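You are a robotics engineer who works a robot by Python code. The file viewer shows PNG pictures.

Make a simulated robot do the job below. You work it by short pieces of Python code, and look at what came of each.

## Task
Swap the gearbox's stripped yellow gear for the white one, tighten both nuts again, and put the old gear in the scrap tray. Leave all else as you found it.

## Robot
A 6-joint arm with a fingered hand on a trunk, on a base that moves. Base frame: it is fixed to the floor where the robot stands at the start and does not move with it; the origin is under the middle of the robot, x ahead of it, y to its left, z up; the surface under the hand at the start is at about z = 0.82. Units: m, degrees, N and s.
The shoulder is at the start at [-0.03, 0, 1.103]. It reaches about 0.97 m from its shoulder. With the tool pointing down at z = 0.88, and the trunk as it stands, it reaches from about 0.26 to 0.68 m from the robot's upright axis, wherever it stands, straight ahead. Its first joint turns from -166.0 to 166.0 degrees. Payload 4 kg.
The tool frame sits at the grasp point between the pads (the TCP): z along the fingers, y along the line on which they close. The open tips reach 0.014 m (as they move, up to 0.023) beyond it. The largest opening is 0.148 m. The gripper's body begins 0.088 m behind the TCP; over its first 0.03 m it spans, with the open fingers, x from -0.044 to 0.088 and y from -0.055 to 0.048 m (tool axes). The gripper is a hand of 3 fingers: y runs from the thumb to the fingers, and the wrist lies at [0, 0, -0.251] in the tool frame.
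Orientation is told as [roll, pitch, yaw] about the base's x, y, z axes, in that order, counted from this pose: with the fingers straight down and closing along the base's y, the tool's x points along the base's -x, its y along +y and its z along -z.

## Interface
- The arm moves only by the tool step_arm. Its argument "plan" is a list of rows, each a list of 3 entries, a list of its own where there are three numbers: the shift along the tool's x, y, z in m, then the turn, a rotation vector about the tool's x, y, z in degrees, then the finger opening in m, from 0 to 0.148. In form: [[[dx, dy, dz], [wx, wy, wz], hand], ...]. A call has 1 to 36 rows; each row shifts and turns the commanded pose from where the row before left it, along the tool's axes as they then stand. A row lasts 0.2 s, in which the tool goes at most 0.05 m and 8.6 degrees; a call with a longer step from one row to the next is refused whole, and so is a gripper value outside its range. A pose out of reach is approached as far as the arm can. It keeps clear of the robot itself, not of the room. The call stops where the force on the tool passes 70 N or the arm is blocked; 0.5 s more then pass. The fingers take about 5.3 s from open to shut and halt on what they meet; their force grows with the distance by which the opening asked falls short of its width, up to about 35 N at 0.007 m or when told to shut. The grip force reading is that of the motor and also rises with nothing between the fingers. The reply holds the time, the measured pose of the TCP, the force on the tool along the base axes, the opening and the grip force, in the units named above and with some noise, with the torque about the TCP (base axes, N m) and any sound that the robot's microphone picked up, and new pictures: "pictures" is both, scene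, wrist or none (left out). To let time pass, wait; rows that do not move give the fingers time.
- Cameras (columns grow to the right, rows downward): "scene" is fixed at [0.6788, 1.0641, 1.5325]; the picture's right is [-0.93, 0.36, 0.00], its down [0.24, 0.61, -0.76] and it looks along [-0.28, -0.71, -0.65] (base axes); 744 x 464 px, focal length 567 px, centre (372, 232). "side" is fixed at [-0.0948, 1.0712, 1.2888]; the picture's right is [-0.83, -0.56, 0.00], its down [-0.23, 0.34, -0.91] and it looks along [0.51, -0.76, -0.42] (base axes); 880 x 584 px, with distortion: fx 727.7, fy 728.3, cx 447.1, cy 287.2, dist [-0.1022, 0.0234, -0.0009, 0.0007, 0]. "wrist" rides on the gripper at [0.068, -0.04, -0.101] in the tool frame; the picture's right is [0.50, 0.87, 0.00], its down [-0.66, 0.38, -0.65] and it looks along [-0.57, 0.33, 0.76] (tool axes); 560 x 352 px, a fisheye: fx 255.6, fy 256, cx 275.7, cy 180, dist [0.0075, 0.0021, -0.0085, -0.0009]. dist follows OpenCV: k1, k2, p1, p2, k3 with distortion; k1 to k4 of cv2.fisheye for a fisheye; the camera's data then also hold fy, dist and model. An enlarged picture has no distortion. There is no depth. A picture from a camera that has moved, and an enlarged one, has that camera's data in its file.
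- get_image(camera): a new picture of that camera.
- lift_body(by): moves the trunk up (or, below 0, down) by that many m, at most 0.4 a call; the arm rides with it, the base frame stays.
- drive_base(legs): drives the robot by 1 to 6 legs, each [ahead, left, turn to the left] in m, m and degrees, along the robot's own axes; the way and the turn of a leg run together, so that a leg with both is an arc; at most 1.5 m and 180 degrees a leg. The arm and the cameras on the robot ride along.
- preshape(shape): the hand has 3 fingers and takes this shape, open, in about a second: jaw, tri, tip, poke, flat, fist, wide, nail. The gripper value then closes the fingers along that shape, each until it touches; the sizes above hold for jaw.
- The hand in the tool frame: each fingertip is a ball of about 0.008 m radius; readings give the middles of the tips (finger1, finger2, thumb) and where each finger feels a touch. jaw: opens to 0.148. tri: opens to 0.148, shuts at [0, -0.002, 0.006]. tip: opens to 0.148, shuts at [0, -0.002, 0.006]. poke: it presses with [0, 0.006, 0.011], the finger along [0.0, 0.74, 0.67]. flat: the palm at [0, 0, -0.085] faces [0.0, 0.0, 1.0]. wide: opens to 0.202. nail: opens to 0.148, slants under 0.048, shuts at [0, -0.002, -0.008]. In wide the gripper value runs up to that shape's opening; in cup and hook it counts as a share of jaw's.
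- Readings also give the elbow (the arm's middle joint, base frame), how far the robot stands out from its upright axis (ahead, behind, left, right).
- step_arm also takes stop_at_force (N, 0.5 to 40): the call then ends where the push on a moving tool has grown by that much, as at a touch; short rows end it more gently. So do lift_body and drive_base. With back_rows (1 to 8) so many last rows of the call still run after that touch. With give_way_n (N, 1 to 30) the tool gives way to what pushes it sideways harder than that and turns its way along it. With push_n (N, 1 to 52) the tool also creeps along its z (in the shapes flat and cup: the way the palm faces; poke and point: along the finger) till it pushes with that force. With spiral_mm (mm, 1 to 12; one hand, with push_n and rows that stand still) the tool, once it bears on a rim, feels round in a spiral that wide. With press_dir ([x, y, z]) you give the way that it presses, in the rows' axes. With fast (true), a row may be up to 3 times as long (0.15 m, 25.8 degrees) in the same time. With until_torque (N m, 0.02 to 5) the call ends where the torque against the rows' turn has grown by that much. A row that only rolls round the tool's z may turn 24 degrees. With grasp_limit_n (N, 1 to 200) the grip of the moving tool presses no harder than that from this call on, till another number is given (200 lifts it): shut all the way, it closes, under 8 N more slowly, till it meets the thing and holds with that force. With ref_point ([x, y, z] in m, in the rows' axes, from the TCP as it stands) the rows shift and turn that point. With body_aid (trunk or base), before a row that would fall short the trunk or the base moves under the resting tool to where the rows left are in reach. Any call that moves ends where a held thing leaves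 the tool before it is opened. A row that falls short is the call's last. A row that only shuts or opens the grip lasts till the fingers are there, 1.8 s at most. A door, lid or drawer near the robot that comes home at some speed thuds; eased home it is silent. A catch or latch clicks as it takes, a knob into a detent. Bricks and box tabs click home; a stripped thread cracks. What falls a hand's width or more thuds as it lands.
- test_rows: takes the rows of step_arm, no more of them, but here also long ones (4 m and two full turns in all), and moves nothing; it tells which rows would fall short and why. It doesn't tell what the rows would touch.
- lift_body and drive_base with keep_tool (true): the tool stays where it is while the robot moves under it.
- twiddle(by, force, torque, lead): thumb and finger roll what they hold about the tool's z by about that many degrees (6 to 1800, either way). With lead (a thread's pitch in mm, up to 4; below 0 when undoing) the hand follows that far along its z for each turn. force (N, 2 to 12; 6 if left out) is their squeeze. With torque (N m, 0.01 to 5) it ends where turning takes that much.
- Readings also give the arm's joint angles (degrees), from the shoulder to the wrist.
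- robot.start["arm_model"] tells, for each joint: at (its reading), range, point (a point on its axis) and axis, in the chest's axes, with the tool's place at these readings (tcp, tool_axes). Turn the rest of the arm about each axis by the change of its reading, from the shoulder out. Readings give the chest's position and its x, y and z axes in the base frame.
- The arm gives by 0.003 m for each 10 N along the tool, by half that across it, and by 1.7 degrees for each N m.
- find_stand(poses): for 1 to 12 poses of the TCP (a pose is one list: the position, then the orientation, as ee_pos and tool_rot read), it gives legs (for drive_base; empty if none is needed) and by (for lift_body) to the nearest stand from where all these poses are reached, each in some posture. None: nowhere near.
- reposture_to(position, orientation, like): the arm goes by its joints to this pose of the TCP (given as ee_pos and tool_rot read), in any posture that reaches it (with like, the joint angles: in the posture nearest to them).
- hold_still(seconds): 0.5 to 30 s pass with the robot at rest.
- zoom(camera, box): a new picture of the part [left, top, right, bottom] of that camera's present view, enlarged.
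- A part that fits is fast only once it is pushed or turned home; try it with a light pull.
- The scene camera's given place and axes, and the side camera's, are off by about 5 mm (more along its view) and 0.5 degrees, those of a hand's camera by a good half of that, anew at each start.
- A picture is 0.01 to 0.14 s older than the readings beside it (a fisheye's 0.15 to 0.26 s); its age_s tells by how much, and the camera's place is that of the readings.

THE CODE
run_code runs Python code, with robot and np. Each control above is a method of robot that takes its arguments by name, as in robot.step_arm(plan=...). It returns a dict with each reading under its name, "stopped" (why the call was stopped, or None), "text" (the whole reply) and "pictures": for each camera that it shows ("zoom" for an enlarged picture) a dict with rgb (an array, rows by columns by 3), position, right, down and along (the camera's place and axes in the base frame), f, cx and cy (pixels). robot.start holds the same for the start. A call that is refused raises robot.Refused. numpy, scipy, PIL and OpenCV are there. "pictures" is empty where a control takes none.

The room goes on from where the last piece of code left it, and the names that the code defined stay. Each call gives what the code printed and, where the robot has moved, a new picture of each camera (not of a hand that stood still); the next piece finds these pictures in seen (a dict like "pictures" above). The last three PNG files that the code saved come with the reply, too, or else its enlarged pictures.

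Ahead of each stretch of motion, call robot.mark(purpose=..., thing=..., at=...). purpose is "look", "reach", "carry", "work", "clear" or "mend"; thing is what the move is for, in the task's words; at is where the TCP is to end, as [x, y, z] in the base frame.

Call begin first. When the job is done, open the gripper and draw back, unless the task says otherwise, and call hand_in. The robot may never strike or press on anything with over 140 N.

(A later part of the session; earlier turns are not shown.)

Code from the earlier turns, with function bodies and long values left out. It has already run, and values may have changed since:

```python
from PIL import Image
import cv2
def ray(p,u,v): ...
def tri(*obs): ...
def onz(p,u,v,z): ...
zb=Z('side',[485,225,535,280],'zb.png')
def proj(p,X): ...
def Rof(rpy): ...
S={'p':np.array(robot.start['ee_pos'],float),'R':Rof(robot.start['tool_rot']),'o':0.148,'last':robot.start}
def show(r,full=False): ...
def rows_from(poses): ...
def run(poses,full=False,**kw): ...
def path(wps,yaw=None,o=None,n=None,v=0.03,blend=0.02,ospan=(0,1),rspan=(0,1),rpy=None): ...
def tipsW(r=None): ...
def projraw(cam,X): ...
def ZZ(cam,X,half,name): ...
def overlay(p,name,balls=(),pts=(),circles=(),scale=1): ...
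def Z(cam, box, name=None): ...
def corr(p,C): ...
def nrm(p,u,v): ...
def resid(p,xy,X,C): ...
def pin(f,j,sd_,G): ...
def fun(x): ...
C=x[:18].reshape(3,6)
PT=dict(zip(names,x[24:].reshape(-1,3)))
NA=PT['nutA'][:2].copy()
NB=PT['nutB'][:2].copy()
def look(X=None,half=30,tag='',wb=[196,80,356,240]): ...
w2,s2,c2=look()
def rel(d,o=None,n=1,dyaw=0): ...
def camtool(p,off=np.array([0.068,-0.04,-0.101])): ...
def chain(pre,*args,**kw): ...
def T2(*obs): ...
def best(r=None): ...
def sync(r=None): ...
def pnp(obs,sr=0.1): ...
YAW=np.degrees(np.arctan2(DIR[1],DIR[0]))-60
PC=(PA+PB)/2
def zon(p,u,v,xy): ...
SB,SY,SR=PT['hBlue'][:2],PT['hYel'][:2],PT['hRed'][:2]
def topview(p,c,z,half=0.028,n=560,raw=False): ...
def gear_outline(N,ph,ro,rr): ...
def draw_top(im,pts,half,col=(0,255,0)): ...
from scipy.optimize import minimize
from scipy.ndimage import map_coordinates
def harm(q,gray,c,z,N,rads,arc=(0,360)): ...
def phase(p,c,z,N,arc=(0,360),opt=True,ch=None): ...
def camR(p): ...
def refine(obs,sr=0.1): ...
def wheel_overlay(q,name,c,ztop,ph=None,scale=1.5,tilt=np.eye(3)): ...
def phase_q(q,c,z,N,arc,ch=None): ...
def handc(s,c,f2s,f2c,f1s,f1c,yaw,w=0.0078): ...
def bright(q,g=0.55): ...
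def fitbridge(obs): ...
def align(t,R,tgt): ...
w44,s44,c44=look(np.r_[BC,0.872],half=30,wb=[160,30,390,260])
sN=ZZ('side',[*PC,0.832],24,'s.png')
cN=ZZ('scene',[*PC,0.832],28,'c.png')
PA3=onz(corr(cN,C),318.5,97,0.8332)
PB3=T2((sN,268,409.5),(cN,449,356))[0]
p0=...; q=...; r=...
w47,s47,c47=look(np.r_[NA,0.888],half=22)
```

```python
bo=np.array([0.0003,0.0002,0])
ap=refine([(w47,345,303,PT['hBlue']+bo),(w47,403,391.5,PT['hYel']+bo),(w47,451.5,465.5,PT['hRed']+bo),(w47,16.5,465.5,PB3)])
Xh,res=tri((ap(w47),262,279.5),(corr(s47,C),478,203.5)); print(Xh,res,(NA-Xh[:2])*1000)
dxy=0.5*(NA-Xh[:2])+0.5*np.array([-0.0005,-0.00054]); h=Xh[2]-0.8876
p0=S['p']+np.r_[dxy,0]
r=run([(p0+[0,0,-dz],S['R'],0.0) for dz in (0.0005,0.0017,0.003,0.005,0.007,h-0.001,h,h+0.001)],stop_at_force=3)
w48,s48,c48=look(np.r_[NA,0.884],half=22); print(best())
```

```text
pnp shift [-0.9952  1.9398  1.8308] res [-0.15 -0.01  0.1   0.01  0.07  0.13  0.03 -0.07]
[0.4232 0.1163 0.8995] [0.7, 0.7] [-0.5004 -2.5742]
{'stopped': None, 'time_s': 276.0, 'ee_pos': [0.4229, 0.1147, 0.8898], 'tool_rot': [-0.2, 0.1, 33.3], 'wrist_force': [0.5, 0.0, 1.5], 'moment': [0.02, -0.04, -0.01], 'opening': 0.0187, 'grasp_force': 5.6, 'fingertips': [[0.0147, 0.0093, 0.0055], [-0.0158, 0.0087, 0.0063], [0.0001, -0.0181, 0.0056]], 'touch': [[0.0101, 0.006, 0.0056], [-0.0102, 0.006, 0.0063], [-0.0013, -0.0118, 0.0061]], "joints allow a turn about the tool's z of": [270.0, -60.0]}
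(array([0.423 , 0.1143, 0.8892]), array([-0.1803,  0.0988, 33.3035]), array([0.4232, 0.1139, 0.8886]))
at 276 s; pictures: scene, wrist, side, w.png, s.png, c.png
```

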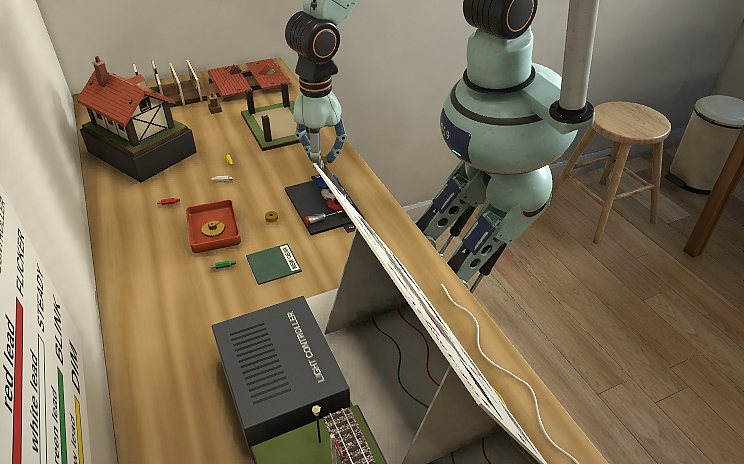

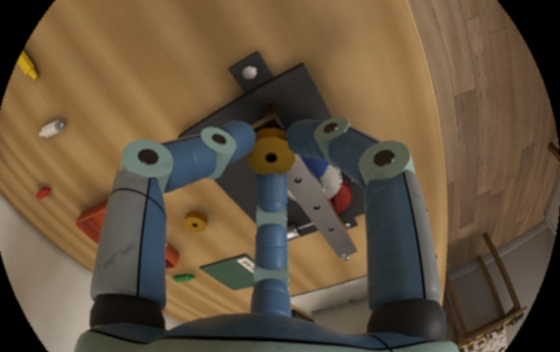

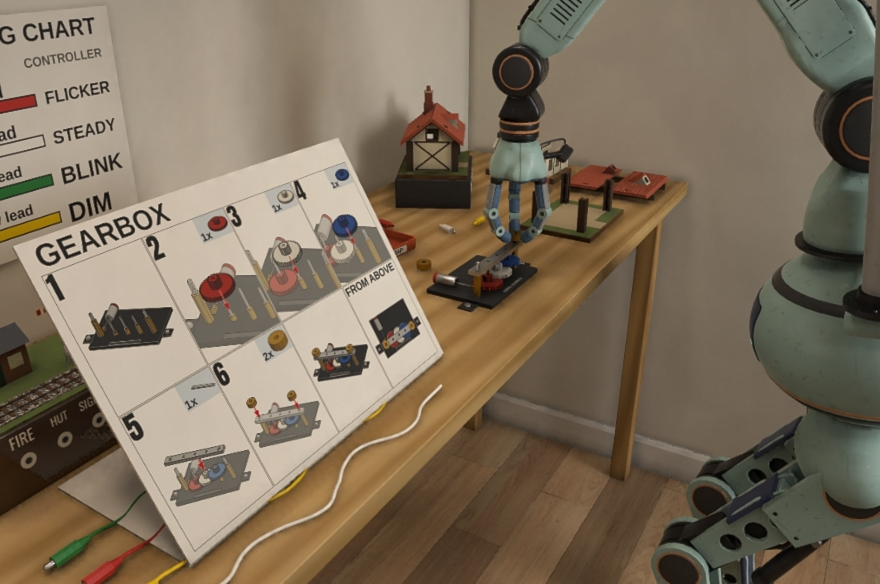

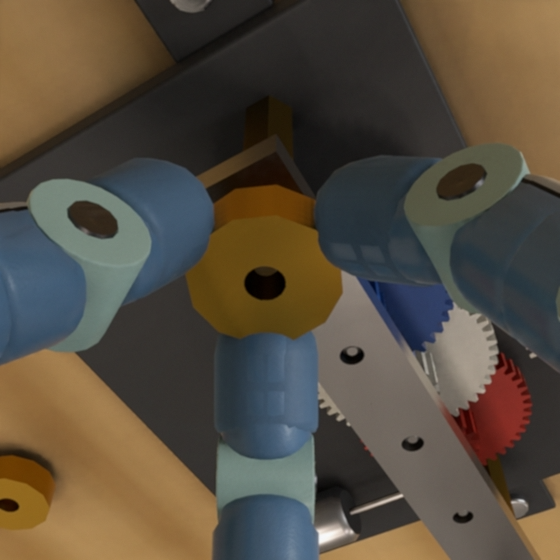

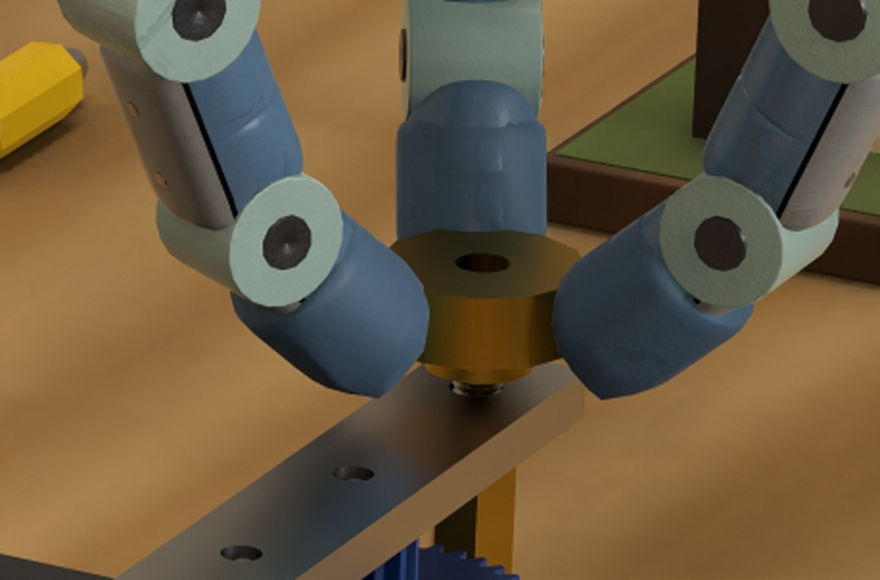

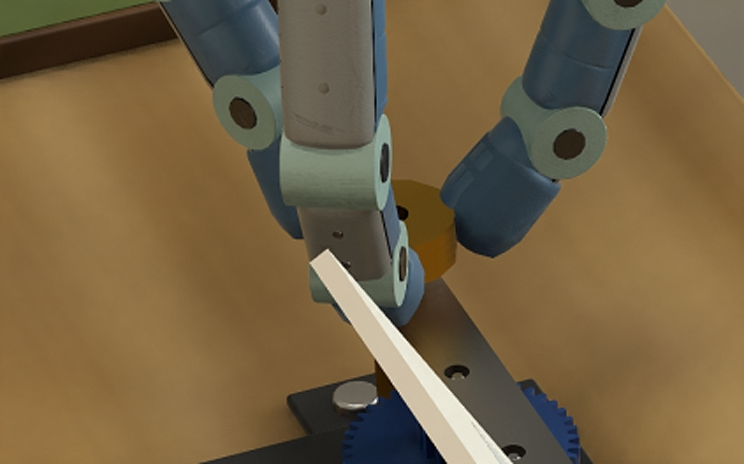

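```python
print('nut top',zon(s48,482,262.5,NA))
robot.mark(purpose='work',thing='first nut',at=[*NA,0.8876])
r=robot.twiddle(by=1260,lead=0.5,torque=0.15,force=8); show(r)
w49,s49,c49=look(np.r_[NA,0.884],half=22); print(best())
```

```text
nut top (np.float64(0.8875), 0.12)
{'stopped': 'the twist at the wrist rose to the torque asked for', 'time_s': 347.3, 'ee_pos': [0.4217, 0.116, 0.8868], 'tool_rot': [-0.2, -0.7, 177.6], 'wrist_force': [0.1, 1.0, -0.3], 'mean force': [-0.13, -0.06, -0.15], 'moment': [0.03, 0.0, 0.0], 'opening': 0.0476, 'grasp_force': 0.2, 'fingertips': [[0.0272, 0.0159, 0.0058], [-0.0274, 0.0159, 0.0064], [0.0005, -0.0316, 0.0064]], 'fingers rolled': 1115.0, 'strokes': 9}
(array([0.4229, 0.1158, 0.8867]), array([ -0.2109,  -0.6823, 177.5889]), array([0.424 , 0.1155, 0.8866]))
at 347 s; pictures: scene, wrist, side, w.png, s.png, c.png
```

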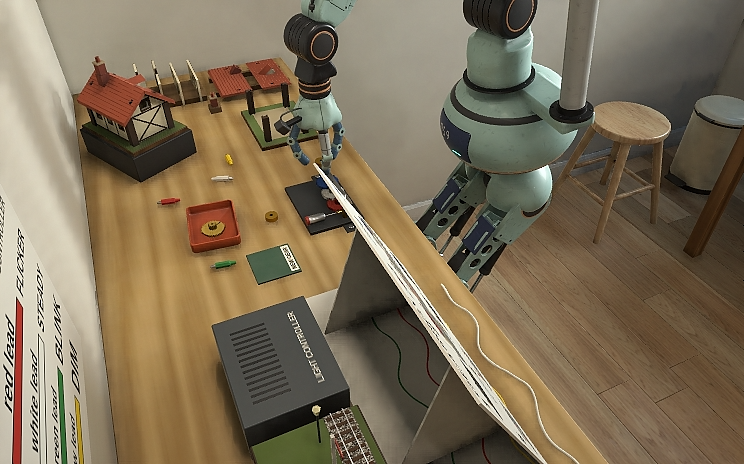

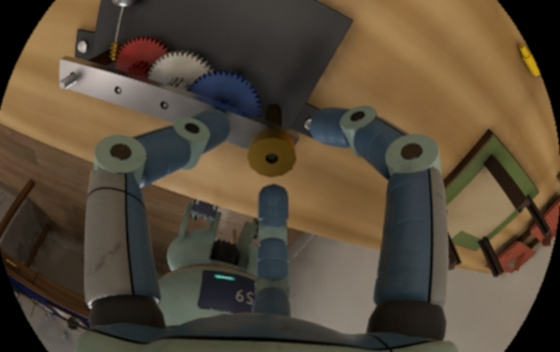

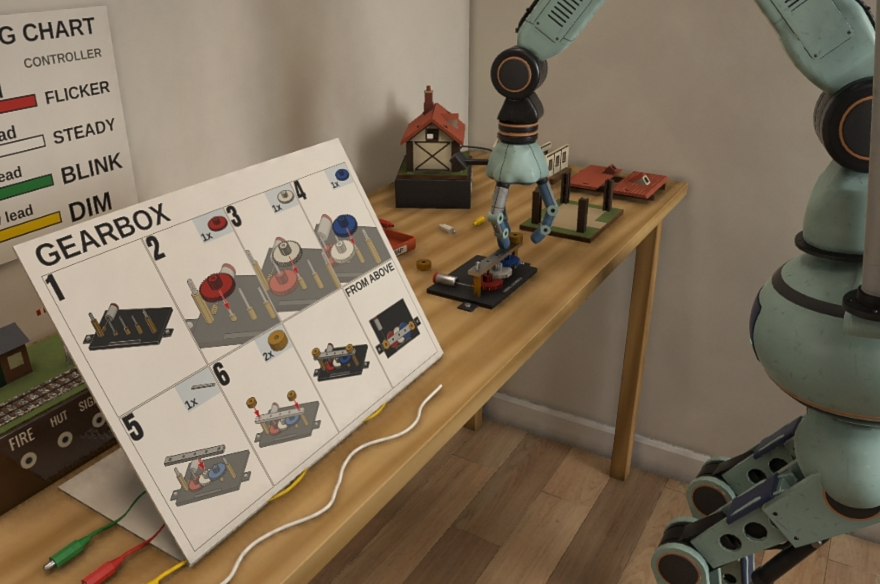

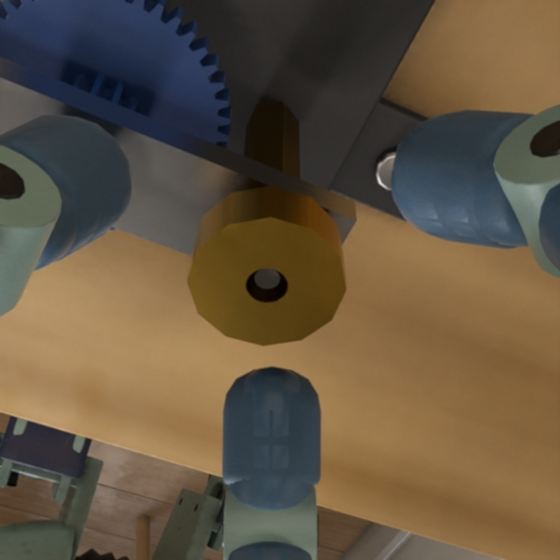

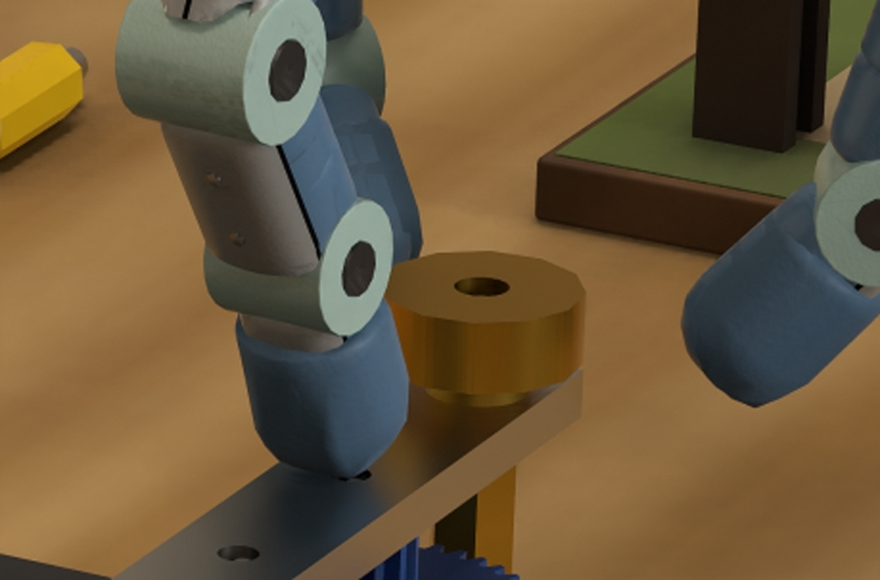

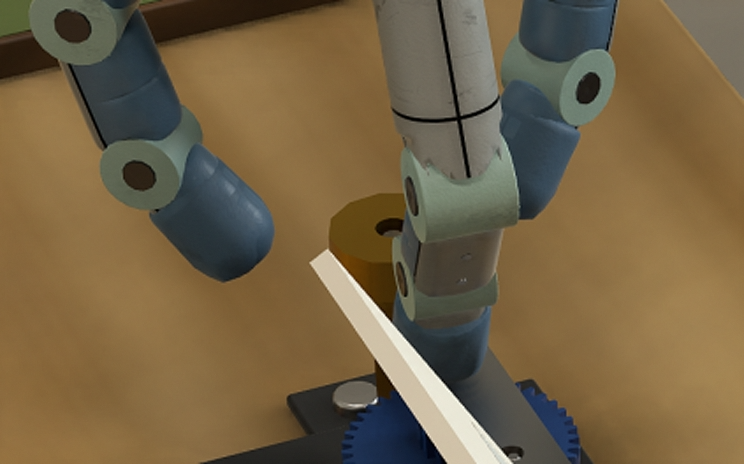

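```python
print('nut top',zon(s49,481.5,286.5,NA),'orig',zon(zb,494,102,NA),zon(s2,479.5,239,NA))
def nutphase(p,u,v,z,name=None):
    q=corr(p,C); c=onz(q,u,v,z); im=topview(p,c[:2],z,half=0.016,n=480)
    g=cv2.GaussianBlur(im.astype(np.float32),(0,0),2.0); E=np.sqrt((cv2.Sobel(g,-1,1,0)**2+cv2.Sobel(g,-1,0,1)**2).sum(2)); E=np.minimum(E,np.percentile(E,93))
    def sc(x):
        a=np.radians(x[0])+np.arange(13)*np.pi/6; V=np.c_[np.cos(a),np.sin(a)]*x[3]+x[1:3]
        P=np.concatenate([V[i]+(V[i+1]-V[i])*np.linspace(0,1,20)[:,None] for i in range(12)])
        return -map_coordinates(cv2.GaussianBlur(E,(0,0),1.5),[(1-P[:,1]/16)/2*479,(P[:,0]/16+1)/2*479],order=1).mean()
    b=min((minimize(sc,[a0,0,0,12.4],method='Nelder-Mead',options=dict(initial_simplex=np.array([a0,0,0,12.4])+np.r_[np.zeros((1,4)),np.diag([4,.15,.15,.15])])) for a0 in (0,10,20)),key=lambda s:s.fun)
    x=b.x; a=np.radians(x[0])+np.arange(12)*np.pi/6; draw_top(im,(np.c_[np.cos(a),np.sin(a)]*(x[3]+0.6)+x[1:3])/1000,0.016)
    return round(x[0]%30,1),x[1:],im
r0=nutphase(w2,275,279,0.8846); r1_=nutphase(w48,265,283,0.8875); r2=nutphase(w49,267,285,0.8846)
print(r0[:2],r1_[:2],r2[:2]); Image.fromarray(np.hstack([r0[2],r1_[2],r2[2]])).save('a.png')
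print(S['last']['joint angles'])
```

```text
nut top (np.float64(0.8844), 0.06) orig (np.float64(0.8845), 0.2) (np.float64(0.8845), 0.09)
(np.float64(3.6), array([ 0.1335,  0.0619, 12.4849])) (np.float64(26.1), array([ 0.1078, -0.0262, 12.7147])) (np.float64(24.7), array([-0.0992,  0.0235, 12.9521]))
[-14.5, 24.8, 0.0, 111.1, -3.0, 36.3, 109.2]
at 347 s; pictures: a.png
```

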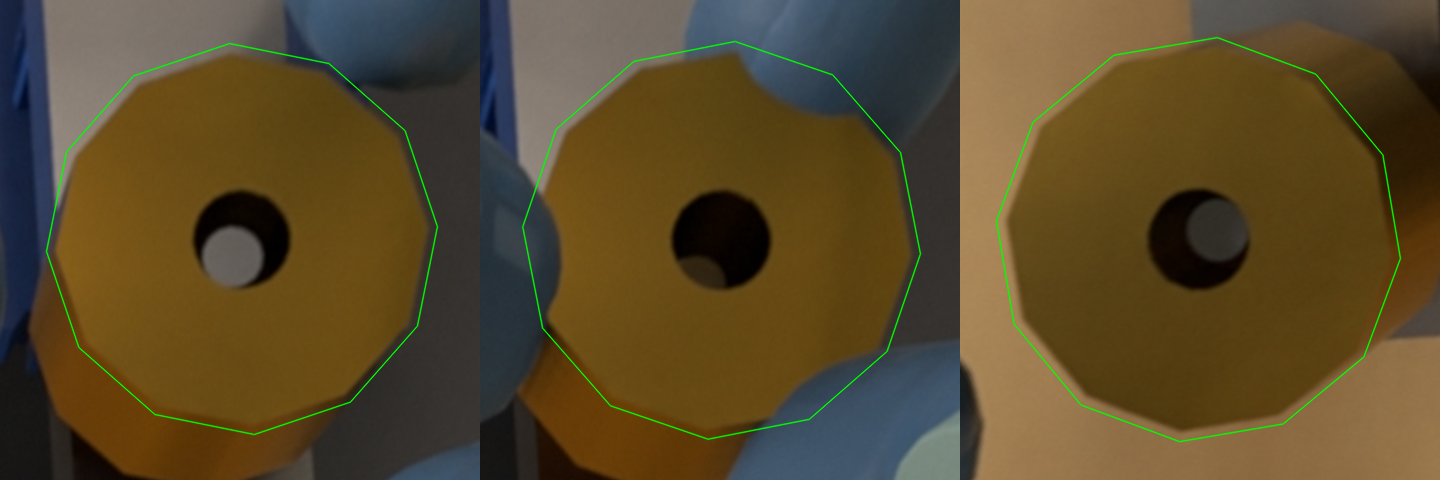

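```python
sync(); S['o']=0.047
robot.mark(purpose='work',thing='first nut',at=[*NA,0.8876])
r=run(rel([0,-0.0005,0.0008],o=0.030)); r=run(rel([0,0,0],o=0.0,n=2),grasp_limit_n=14)
y0=r['tool_rot'][2]
r=run(rel([0,0,0],n=10,dyaw=-25),until_torque=0.24)
print('turned',y0-r['tool_rot'][2])
w50=Z('wrist',[196,80,356,240],'w.png')
```

```text
{'stopped': None, 'time_s': 348.6, 'ee_pos': [0.4229, 0.1151, 0.8869], 'tool_rot': [-0.2, -0.7, 177.6], 'wrist_force': [-0.3, -0.1, 0.6], 'moment': [0.03, 0.01, 0.05], 'opening': 0.0306, 'grasp_force': 0.0, 'fingertips': [[0.018, 0.0098, 0.0053], [-0.0182, 0.0112, 0.0051], [-0.0002, -0.0211, 0.0051]], "joints allow a turn about the tool's z of": [60.0, -280.0]}
{'stopped': None, 'time_s': 350.1, 'ee_pos': [0.4225, 0.1147, 0.8868], 'tool_rot': [-0.2, -0.7, 177.6], 'wrist_force': [-0.2, -0.9, -1.2], 'mean force': [-0.1, -0.17, 0.18], 'moment': [-0.01, -0.02, 0.03], 'opening': 0.0214, 'grasp_force': 13.3, 'fingertips': [[0.0154, 0.0087, 0.0046], [-0.0157, 0.0094, 0.0047], [0.0003, -0.0171, 0.0052]], 'touch': [[0.0105, 0.0062, 0.0048], [-0.0103, 0.0041, 0.0046], [-0.0002, -0.0118, 0.0049]], "joints allow a turn about the tool's z of": [60.0, -280.0]}
{'stopped': None, 'time_s': 353.6, 'ee_pos': [0.4208, 0.1152, 0.8866], 'tool_rot': [-0.4, -0.7, 153.2], 'wrist_force': [-4.2, 4.1, 0.3], 'moment': [0.0, 0.0, 0.26], 'opening': 0.0209, 'grasp_force': 13.9, 'fingertips': [[0.0163, 0.0085, 0.0056], [-0.0137, 0.0083, 0.0055], [0.0003, -0.0171, 0.0052]], 'touch': [[0.012, 0.0052, 0.0063], [-0.0086, 0.0066, 0.0046], [0.0017, -0.0129, 0.005]], "joints allow a turn about the tool's z of": [40.0, -300.0]}
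turned 24.400000000000006
at 354 s; pictures: scene, wrist, side, w.png
```

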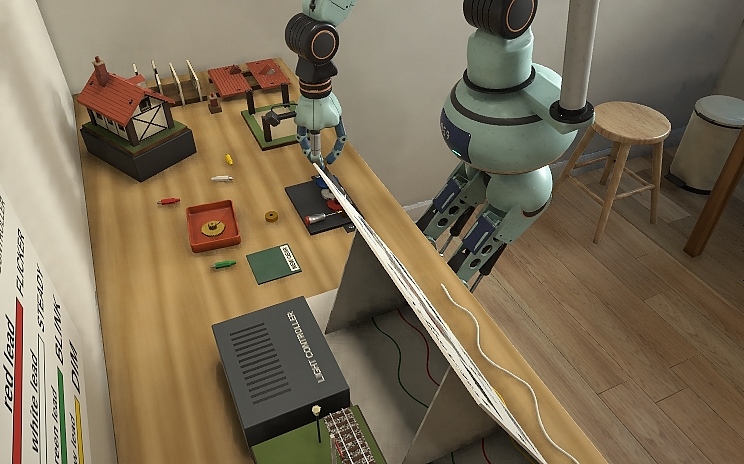

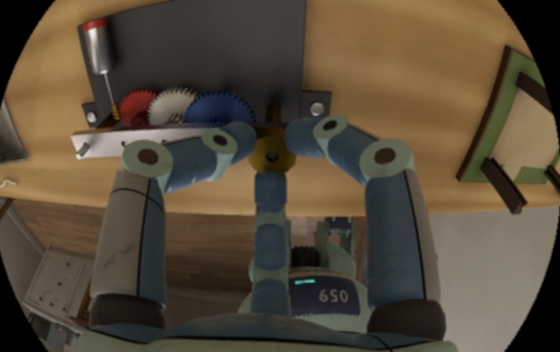

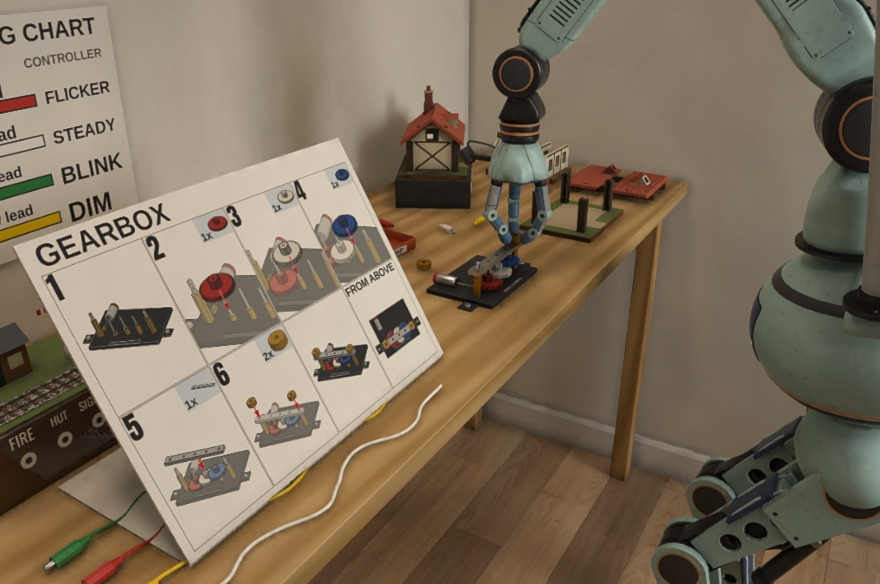

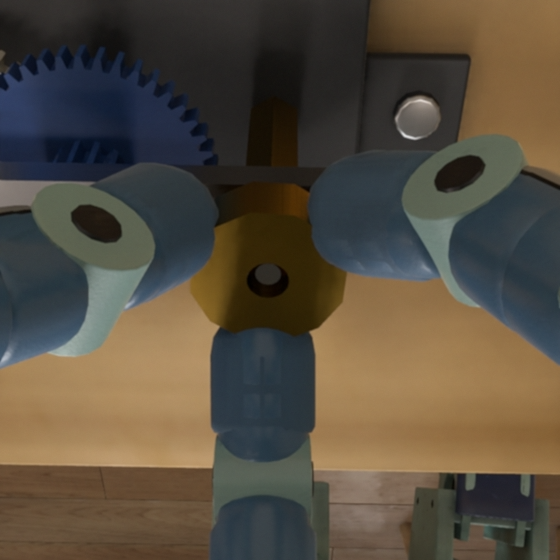

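```python
print(nutphase(w50,268,280,0.8846)[:2])
robot.mark(purpose='clear',thing='first nut',at=list(S['p']))
r=run(rel([0,0,0],o=0.036,n=2))
w51=Z('wrist',[196,80,356,240],'w51.png'); print(nutphase(w51,267,281,0.8846)[:2])
sync(); p0=S['p'].copy(); e=best()[1]
robot.mark(purpose='reach',thing='second nut',at=[*PB3[:2],0.8358])
pl=path([[*p0[:2],0.925],[*PB3[:2],0.915],[*PB3[:2],0.853]],n=34,blend=0.035)
w=np.minimum(1,np.minimum(np.arange(1,35)/4,np.arange(34,0,-1)/4)); u=np.cumsum(w)/w.sum()
e0=np.array([e[0],e[1],e[2]-360]); e1=np.array([0,0,YAW])
pl=[(q,Rof(e0+(e1-e0)*k),o) for (q,_,o),k in zip(pl,u)]
tx=robot.test_rows(plan=rows_from(pl))['text']; print(tx)
if 'every row' in tx: r=run(pl)
w52,s52,c52=look(half=30); print(best(),PB3)
```

```text
(np.float64(13.0), array([-0.0411,  0.0856, 12.7917]))
{'stopped': None, 'time_s': 355.1, 'ee_pos': [0.4209, 0.1151, 0.8866], 'tool_rot': [-0.4, -0.7, 153.2], 'wrist_force': [0.6, 0.3, 0.3], 'mean force': [-0.49, 0.32, -0.29], 'moment': [-0.01, 0.03, -0.01], 'opening': 0.0376, 'grasp_force': 0.1, 'fingertips': [[0.0228, 0.0124, 0.0062], [-0.0233, 0.0126, 0.0054], [0.0008, -0.026, 0.0054]], "joints allow a turn about the tool's z of": [40.0, -300.0]}
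(np.float64(15.0), array([ 0.033 ,  0.0997, 12.7949]))
every row is in reach
fingertips at the last pose, as now bent (base frame): [[0.526, 0.185, 0.848], [0.563, 0.21, 0.847], [0.565, 0.165, 0.848]]
{'stopped': None, 'time_s': 362.2, 'ee_pos': [0.5513, 0.1864, 0.8527], 'tool_rot': [-0.2, 0.2, 32.9], 'wrist_force': [-0.2, 0.1, 0.4], 'moment': [0.0, 0.01, 0.01], 'opening': 0.0376, 'grasp_force': 0.1, 'fingertips': [[0.022, 0.0131, 0.0061], [-0.0233, 0.0126, 0.0054], [0.0008, -0.026, 0.0054]], "joints allow a turn about the tool's z of": [270.0, -70.0]}
(array([0.5514, 0.1861, 0.8531]), array([-0.1607,  0.184 , 32.894 ]), array([0.5514, 0.1859, 0.8534])) [0.55   0.188  0.8332]
at 362 s; pictures: scene, wrist, side, w.png, s.png, c.png
```

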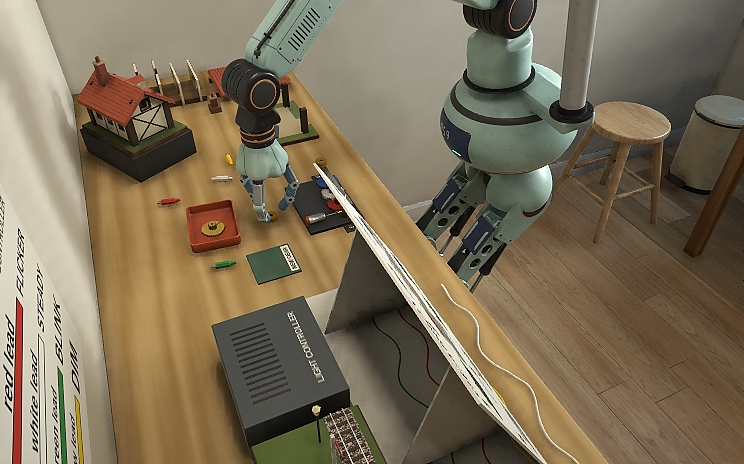

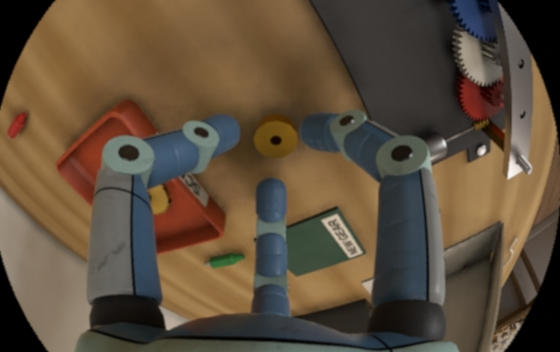

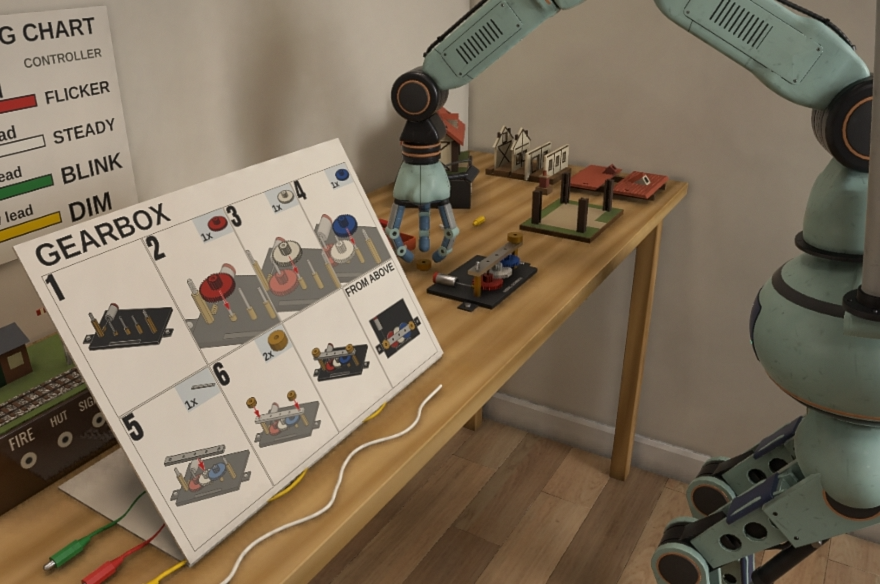

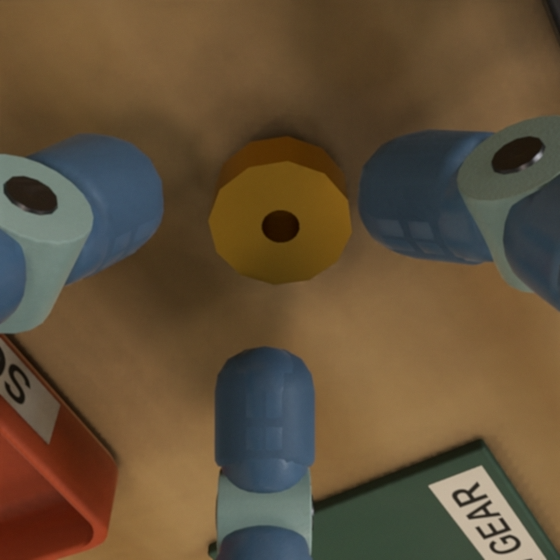

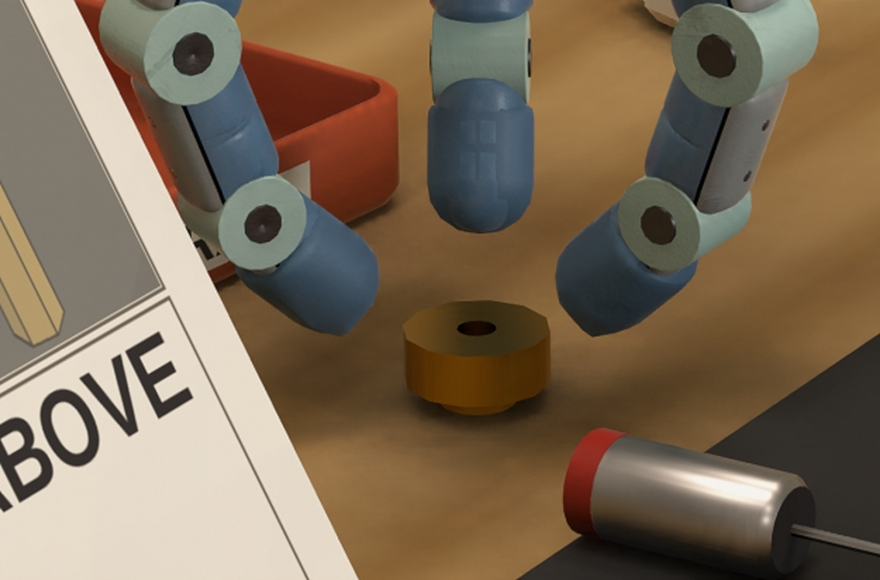

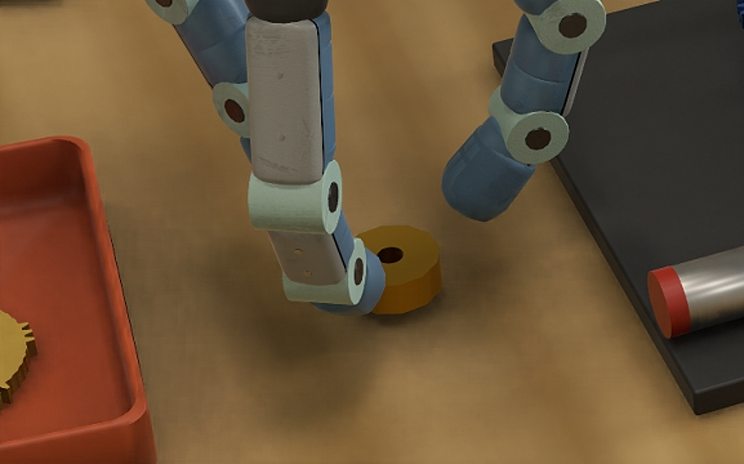

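```python
q=S['p']+[-0.0023,0.0018,-0.0169]
r=run([(q+[0,0,dz],S['R'],0.033) for dz in (0.013,0.007,0.002,0)])
r=run(rel([0,0,0],o=0.0),grasp_limit_n=8)
w53=Z('wrist',[196,80,356,240]); print(best())
if r.get('touch') and all(t is not None for t in r['touch']):
    robot.mark(purpose='carry',thing='second nut',at=[*NB,0.890])
    p0=S['p'].copy(); q=p0+np.r_[NB,0.8992]-PB3+[0.0006,0.0003,0]
    r=run(path([[*p0[:2],0.925],[*q[:2],0.93],q],n=13,blend=0.03))
w54,s54,c54=look(np.r_[NB,0.888],half=22); print(best())
```

```text
{'stopped': None, 'time_s': 363.5, 'ee_pos': [0.5486, 0.1881, 0.8362], 'tool_rot': [-0.2, 0.3, 32.9], 'wrist_force': [-0.6, 0.4, -0.7], 'moment': [0.02, 0.01, 0.01], 'opening': 0.0342, 'grasp_force': 0.0, 'fingertips': [[0.022, 0.0131, 0.0061], [-0.0224, 0.0132, 0.0062], [0.0006, -0.0232, 0.0056]], "joints allow a turn about the tool's z of": [270.0, -70.0]}
{'stopped': None, 'time_s': 364.6, 'ee_pos': [0.5487, 0.1881, 0.8361], 'tool_rot': [-0.2, 0.3, 32.9], 'wrist_force': [0.5, -0.1, -0.4], 'mean force': [-0.05, 0.24, 0.34], 'moment': [-0.02, 0.01, -0.01], 'opening': 0.0223, 'grasp_force': 8.2, 'fingertips': [[0.0153, 0.0082, 0.0051], [-0.0153, 0.0085, 0.0061], [0.0005, -0.0186, 0.0047]], 'touch': [[0.0106, 0.0073, 0.005], [-0.01, 0.0061, 0.006], [-0.0006, -0.012, 0.0057]], "joints allow a turn about the tool's z of": [270.0, -70.0]}
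(array([0.5491, 0.1882, 0.8362]), array([-0.1512,  0.2534, 32.8404]), array([0.5494, 0.1883, 0.8364]))
{'stopped': None, 'time_s': 367.5, 'ee_pos': [0.4133, 0.2416, 0.9027], 'tool_rot': [-0.2, 0.3, 32.9], 'wrist_force': [-0.4, 0.4, -0.7], 'moment': [0.0, 0.0, -0.02], 'opening': 0.0216, 'grasp_force': 8.1, 'fingertips': [[0.015, 0.0088, 0.0056], [-0.0153, 0.0085, 0.0061], [0.0005, -0.0186, 0.0047]], 'touch': [[0.0103, 0.0076, 0.0053], [-0.0102, 0.0047, 0.006], [-0.002, -0.0118, 0.0049]], "joints allow a turn about the tool's z of": [260.0, -80.0]}
(array([0.4131, 0.2418, 0.9024]), array([-0.1934,  0.2522, 32.8822]), array([0.413 , 0.242 , 0.9021]))
at 368 s; pictures: scene, wrist, side, w.png, s.png, c.png
```

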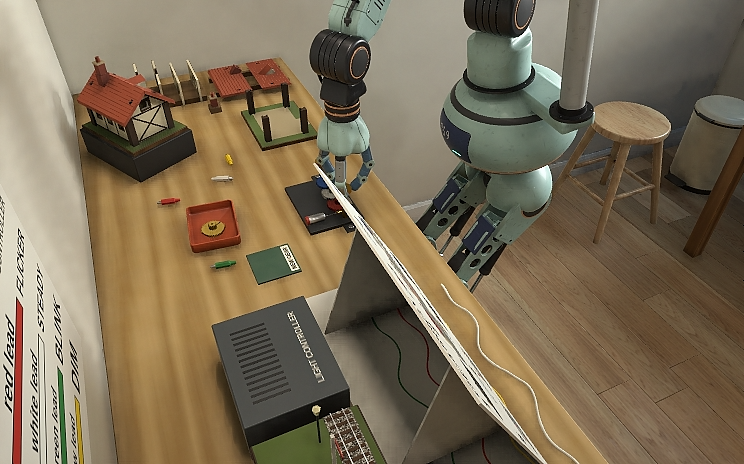

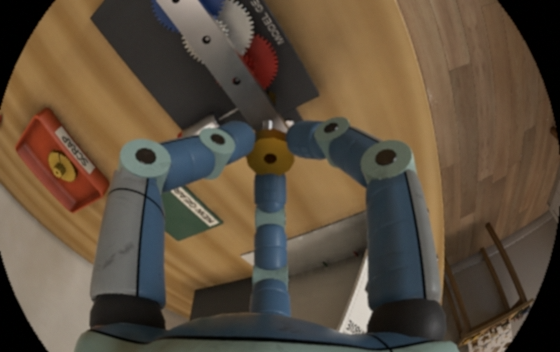

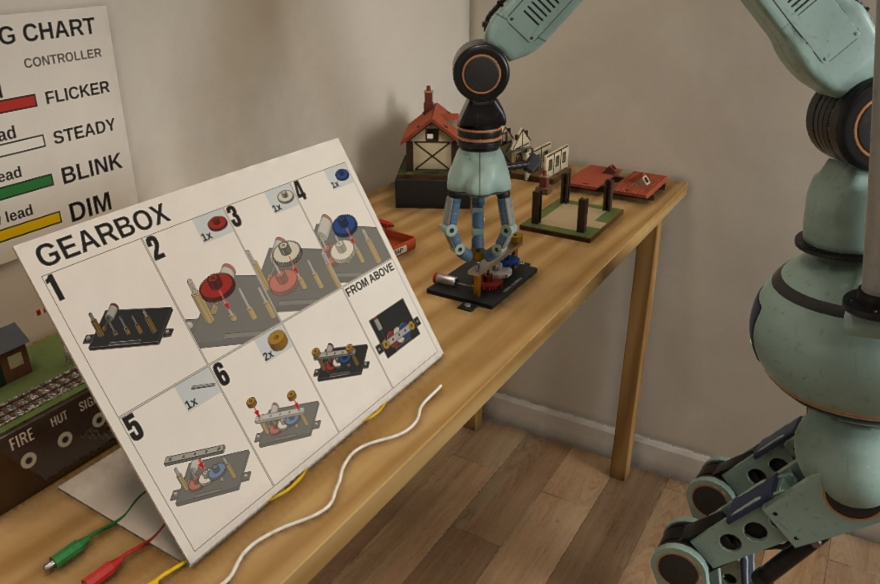

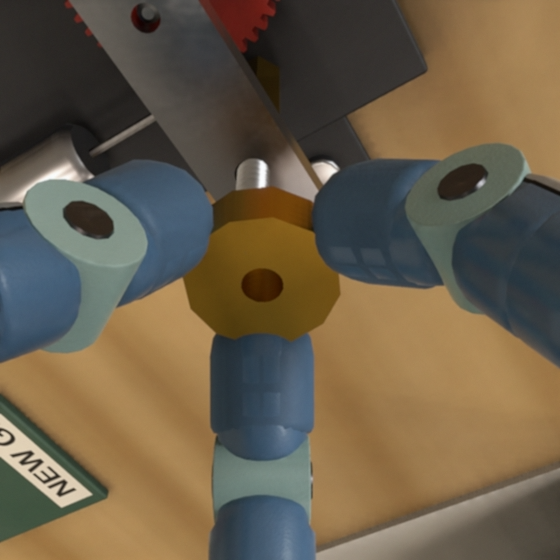

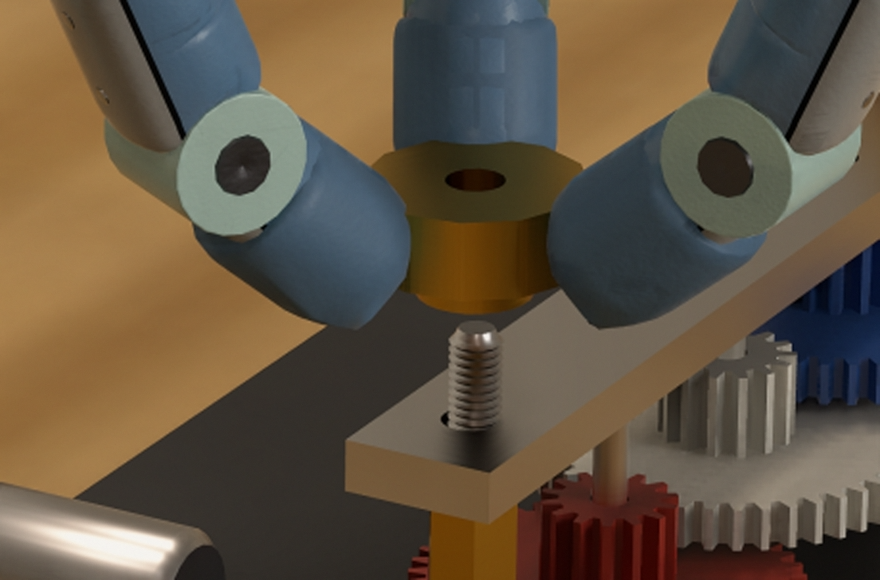

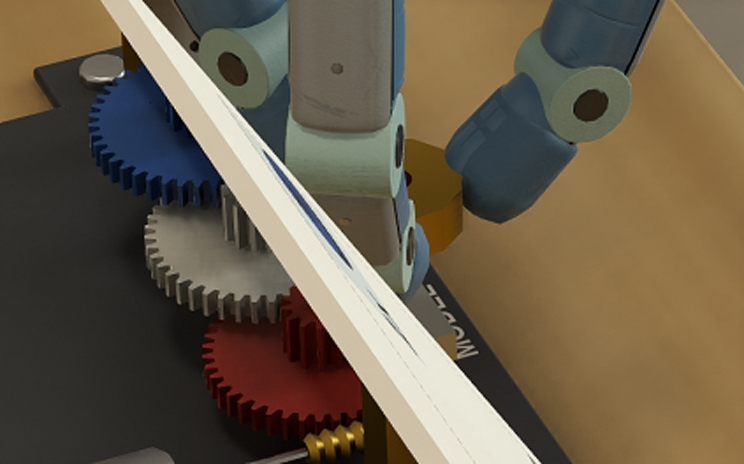

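```python
def latfix(items):
    A=[];b=[]
    for p,(u1,v1),(u2,v2),xy in items:   # held point, target point
        o,d=ray(corr(p,C),u1,v1); n=np.array([-d[1],d[0]])/np.linalg.norm(d[:2])
        o2,d2=ray(corr(p,C),u2,v2); n2=np.array([-d2[1],d2[0]])/np.linalg.norm(d2[:2])
        A.append(n); b.append((o2[:2]-xy)@n2-(o[:2]-xy)@n)
    return np.linalg.lstsq(np.array(A),np.array(b),rcond=None)[0]
dxy=latfix([(w54,(262,284.5),(252.8,171),NB),(s54,(475.5,180),(476.5,327),NB)]); print(dxy*1000)
zt=zon(s54,475.5,180,NB-dxy)[0]; print(zt)
p0=S['p'].copy(); dz=zt-0.8972
r=run([(p0+np.r_[dxy*0.7,-dz*0.4],S['R'],0.0),(p0+np.r_[dxy,-dz],S['R'],0.0)])
w55,s55,c55=look(np.r_[NB,0.888],half=22); print(best())
```

```text
[ 1.2371 -2.799 ]
0.9014
{'stopped': None, 'time_s': 368.3, 'ee_pos': [0.4149, 0.2383, 0.8995], 'tool_rot': [-0.2, 0.3, 32.9], 'wrist_force': [-1.0, 0.5, -0.4], 'moment': [0.01, 0.0, 0.03], 'opening': 0.0214, 'grasp_force': 7.9, 'fingertips': [[0.015, 0.0088, 0.0056], [-0.0153, 0.0085, 0.0061], [0.0005, -0.0186, 0.0047]], 'touch': [[0.0094, 0.0067, 0.0049], [-0.0093, 0.0057, 0.0061], [-0.0014, -0.0114, 0.0048]], "joints allow a turn about the tool's z of": [260.0, -80.0]}
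(array([0.4153, 0.2375, 0.899 ]), array([-0.1538,  0.2095, 32.8485]), array([0.4156, 0.2368, 0.8986]))
at 368 s; pictures: scene, wrist, side, w.png, s.png, c.png
```

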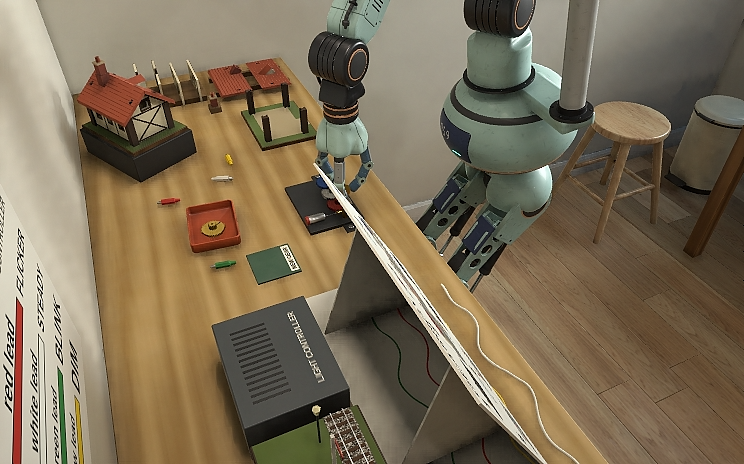

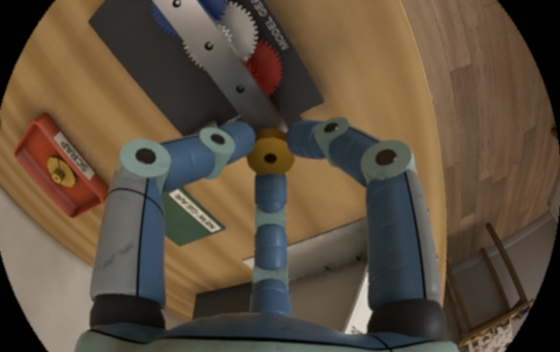

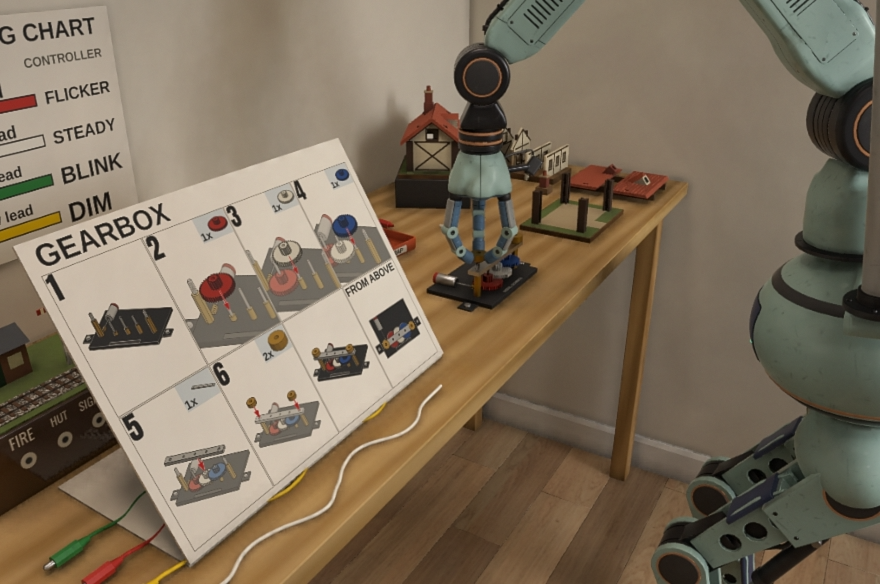

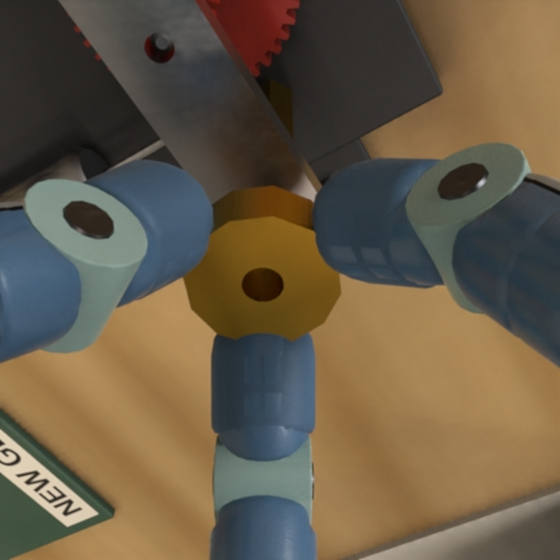

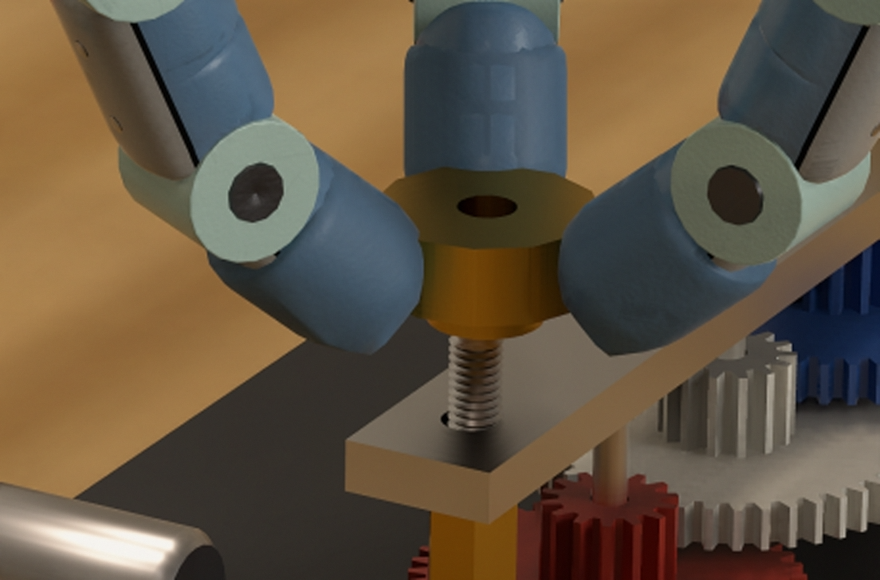

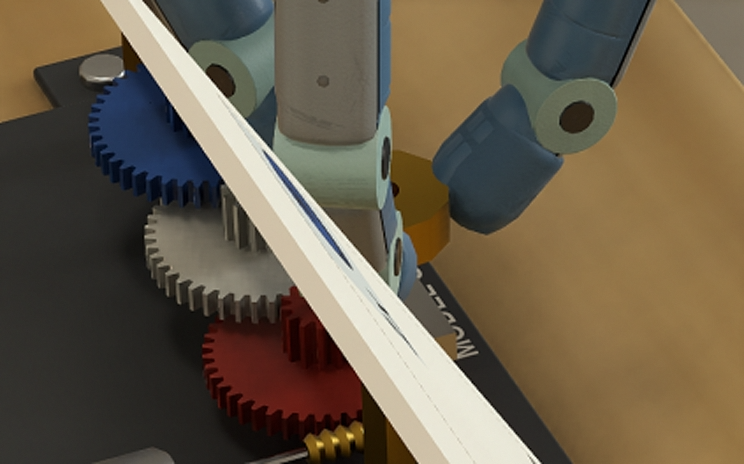

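```python
mv=0.5*((T2((s55,735,194),(c55,576,116))[0]-T2((s54,725,167),(c54,589,104))[0])+(T2((s55,256,192),(c55,397,257))[0]-T2((s54,243,165),(c54,410,246))[0])); print(mv*1000)
rem=dxy-mv[:2]; print(rem*1000, zon(s55,487.5,206,NB), zon(s55,476,345,NB))
zt=zon(s55,487.5,206,NB-rem)[0]; h=zt-0.8876; print(zt)
if np.linalg.norm(rem)<0.0025:
    p0=S['p']+np.r_[rem*0.9,0]
    r=run([(p0+[0,0,-dz],S['R'],0.0) for dz in (0.0003,0.0012,0.0025,0.0045,0.007,h-0.001,h,h+0.0008)],stop_at_force=3.5)
w56,s56,c56=look(np.r_[NB,0.884],half=22); print(best())
```

```text
[ 1.0486 -4.0487 -4.8185]
[0.1886 1.2497] (np.float64(0.8971), -0.77) (np.float64(0.8805), 0.21)
0.8967
{'stopped': "stopped in row 8: the force on the tool changed by as much as was asked; the commanded pose now lies on the row's line, as far along as the tool got", 'time_s': 370.8, 'ee_pos': [0.4135, 0.2383, 0.8892], 'tool_rot': [-0.2, 0.3, 32.9], 'wrist_force': [-0.8, 0.3, 0.2], 'moment': [0.01, 0.05, -0.01], 'opening': 0.0216, 'grasp_force': 8.3, 'fingertips': [[0.015, 0.0096, 0.0054], [-0.0156, 0.0091, 0.0053], [0.0005, -0.0186, 0.0047]], 'touch': [[0.0104, 0.0072, 0.0056], [-0.0097, 0.0063, 0.0057], [-0.0019, -0.0121, 0.0053]], "joints allow a turn about the tool's z of": [260.0, -80.0], 'stopped in row 8': "the force on the tool changed by as much as was asked; the commanded pose now lies on the row's line, as far along as the tool got"}
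(array([0.4147, 0.2387, 0.8888]), array([-0.1752,  0.2214, 32.8166]), array([0.4159, 0.2392, 0.8883]))
at 371 s; pictures: scene, wrist, side, w.png, s.png, c.png
```

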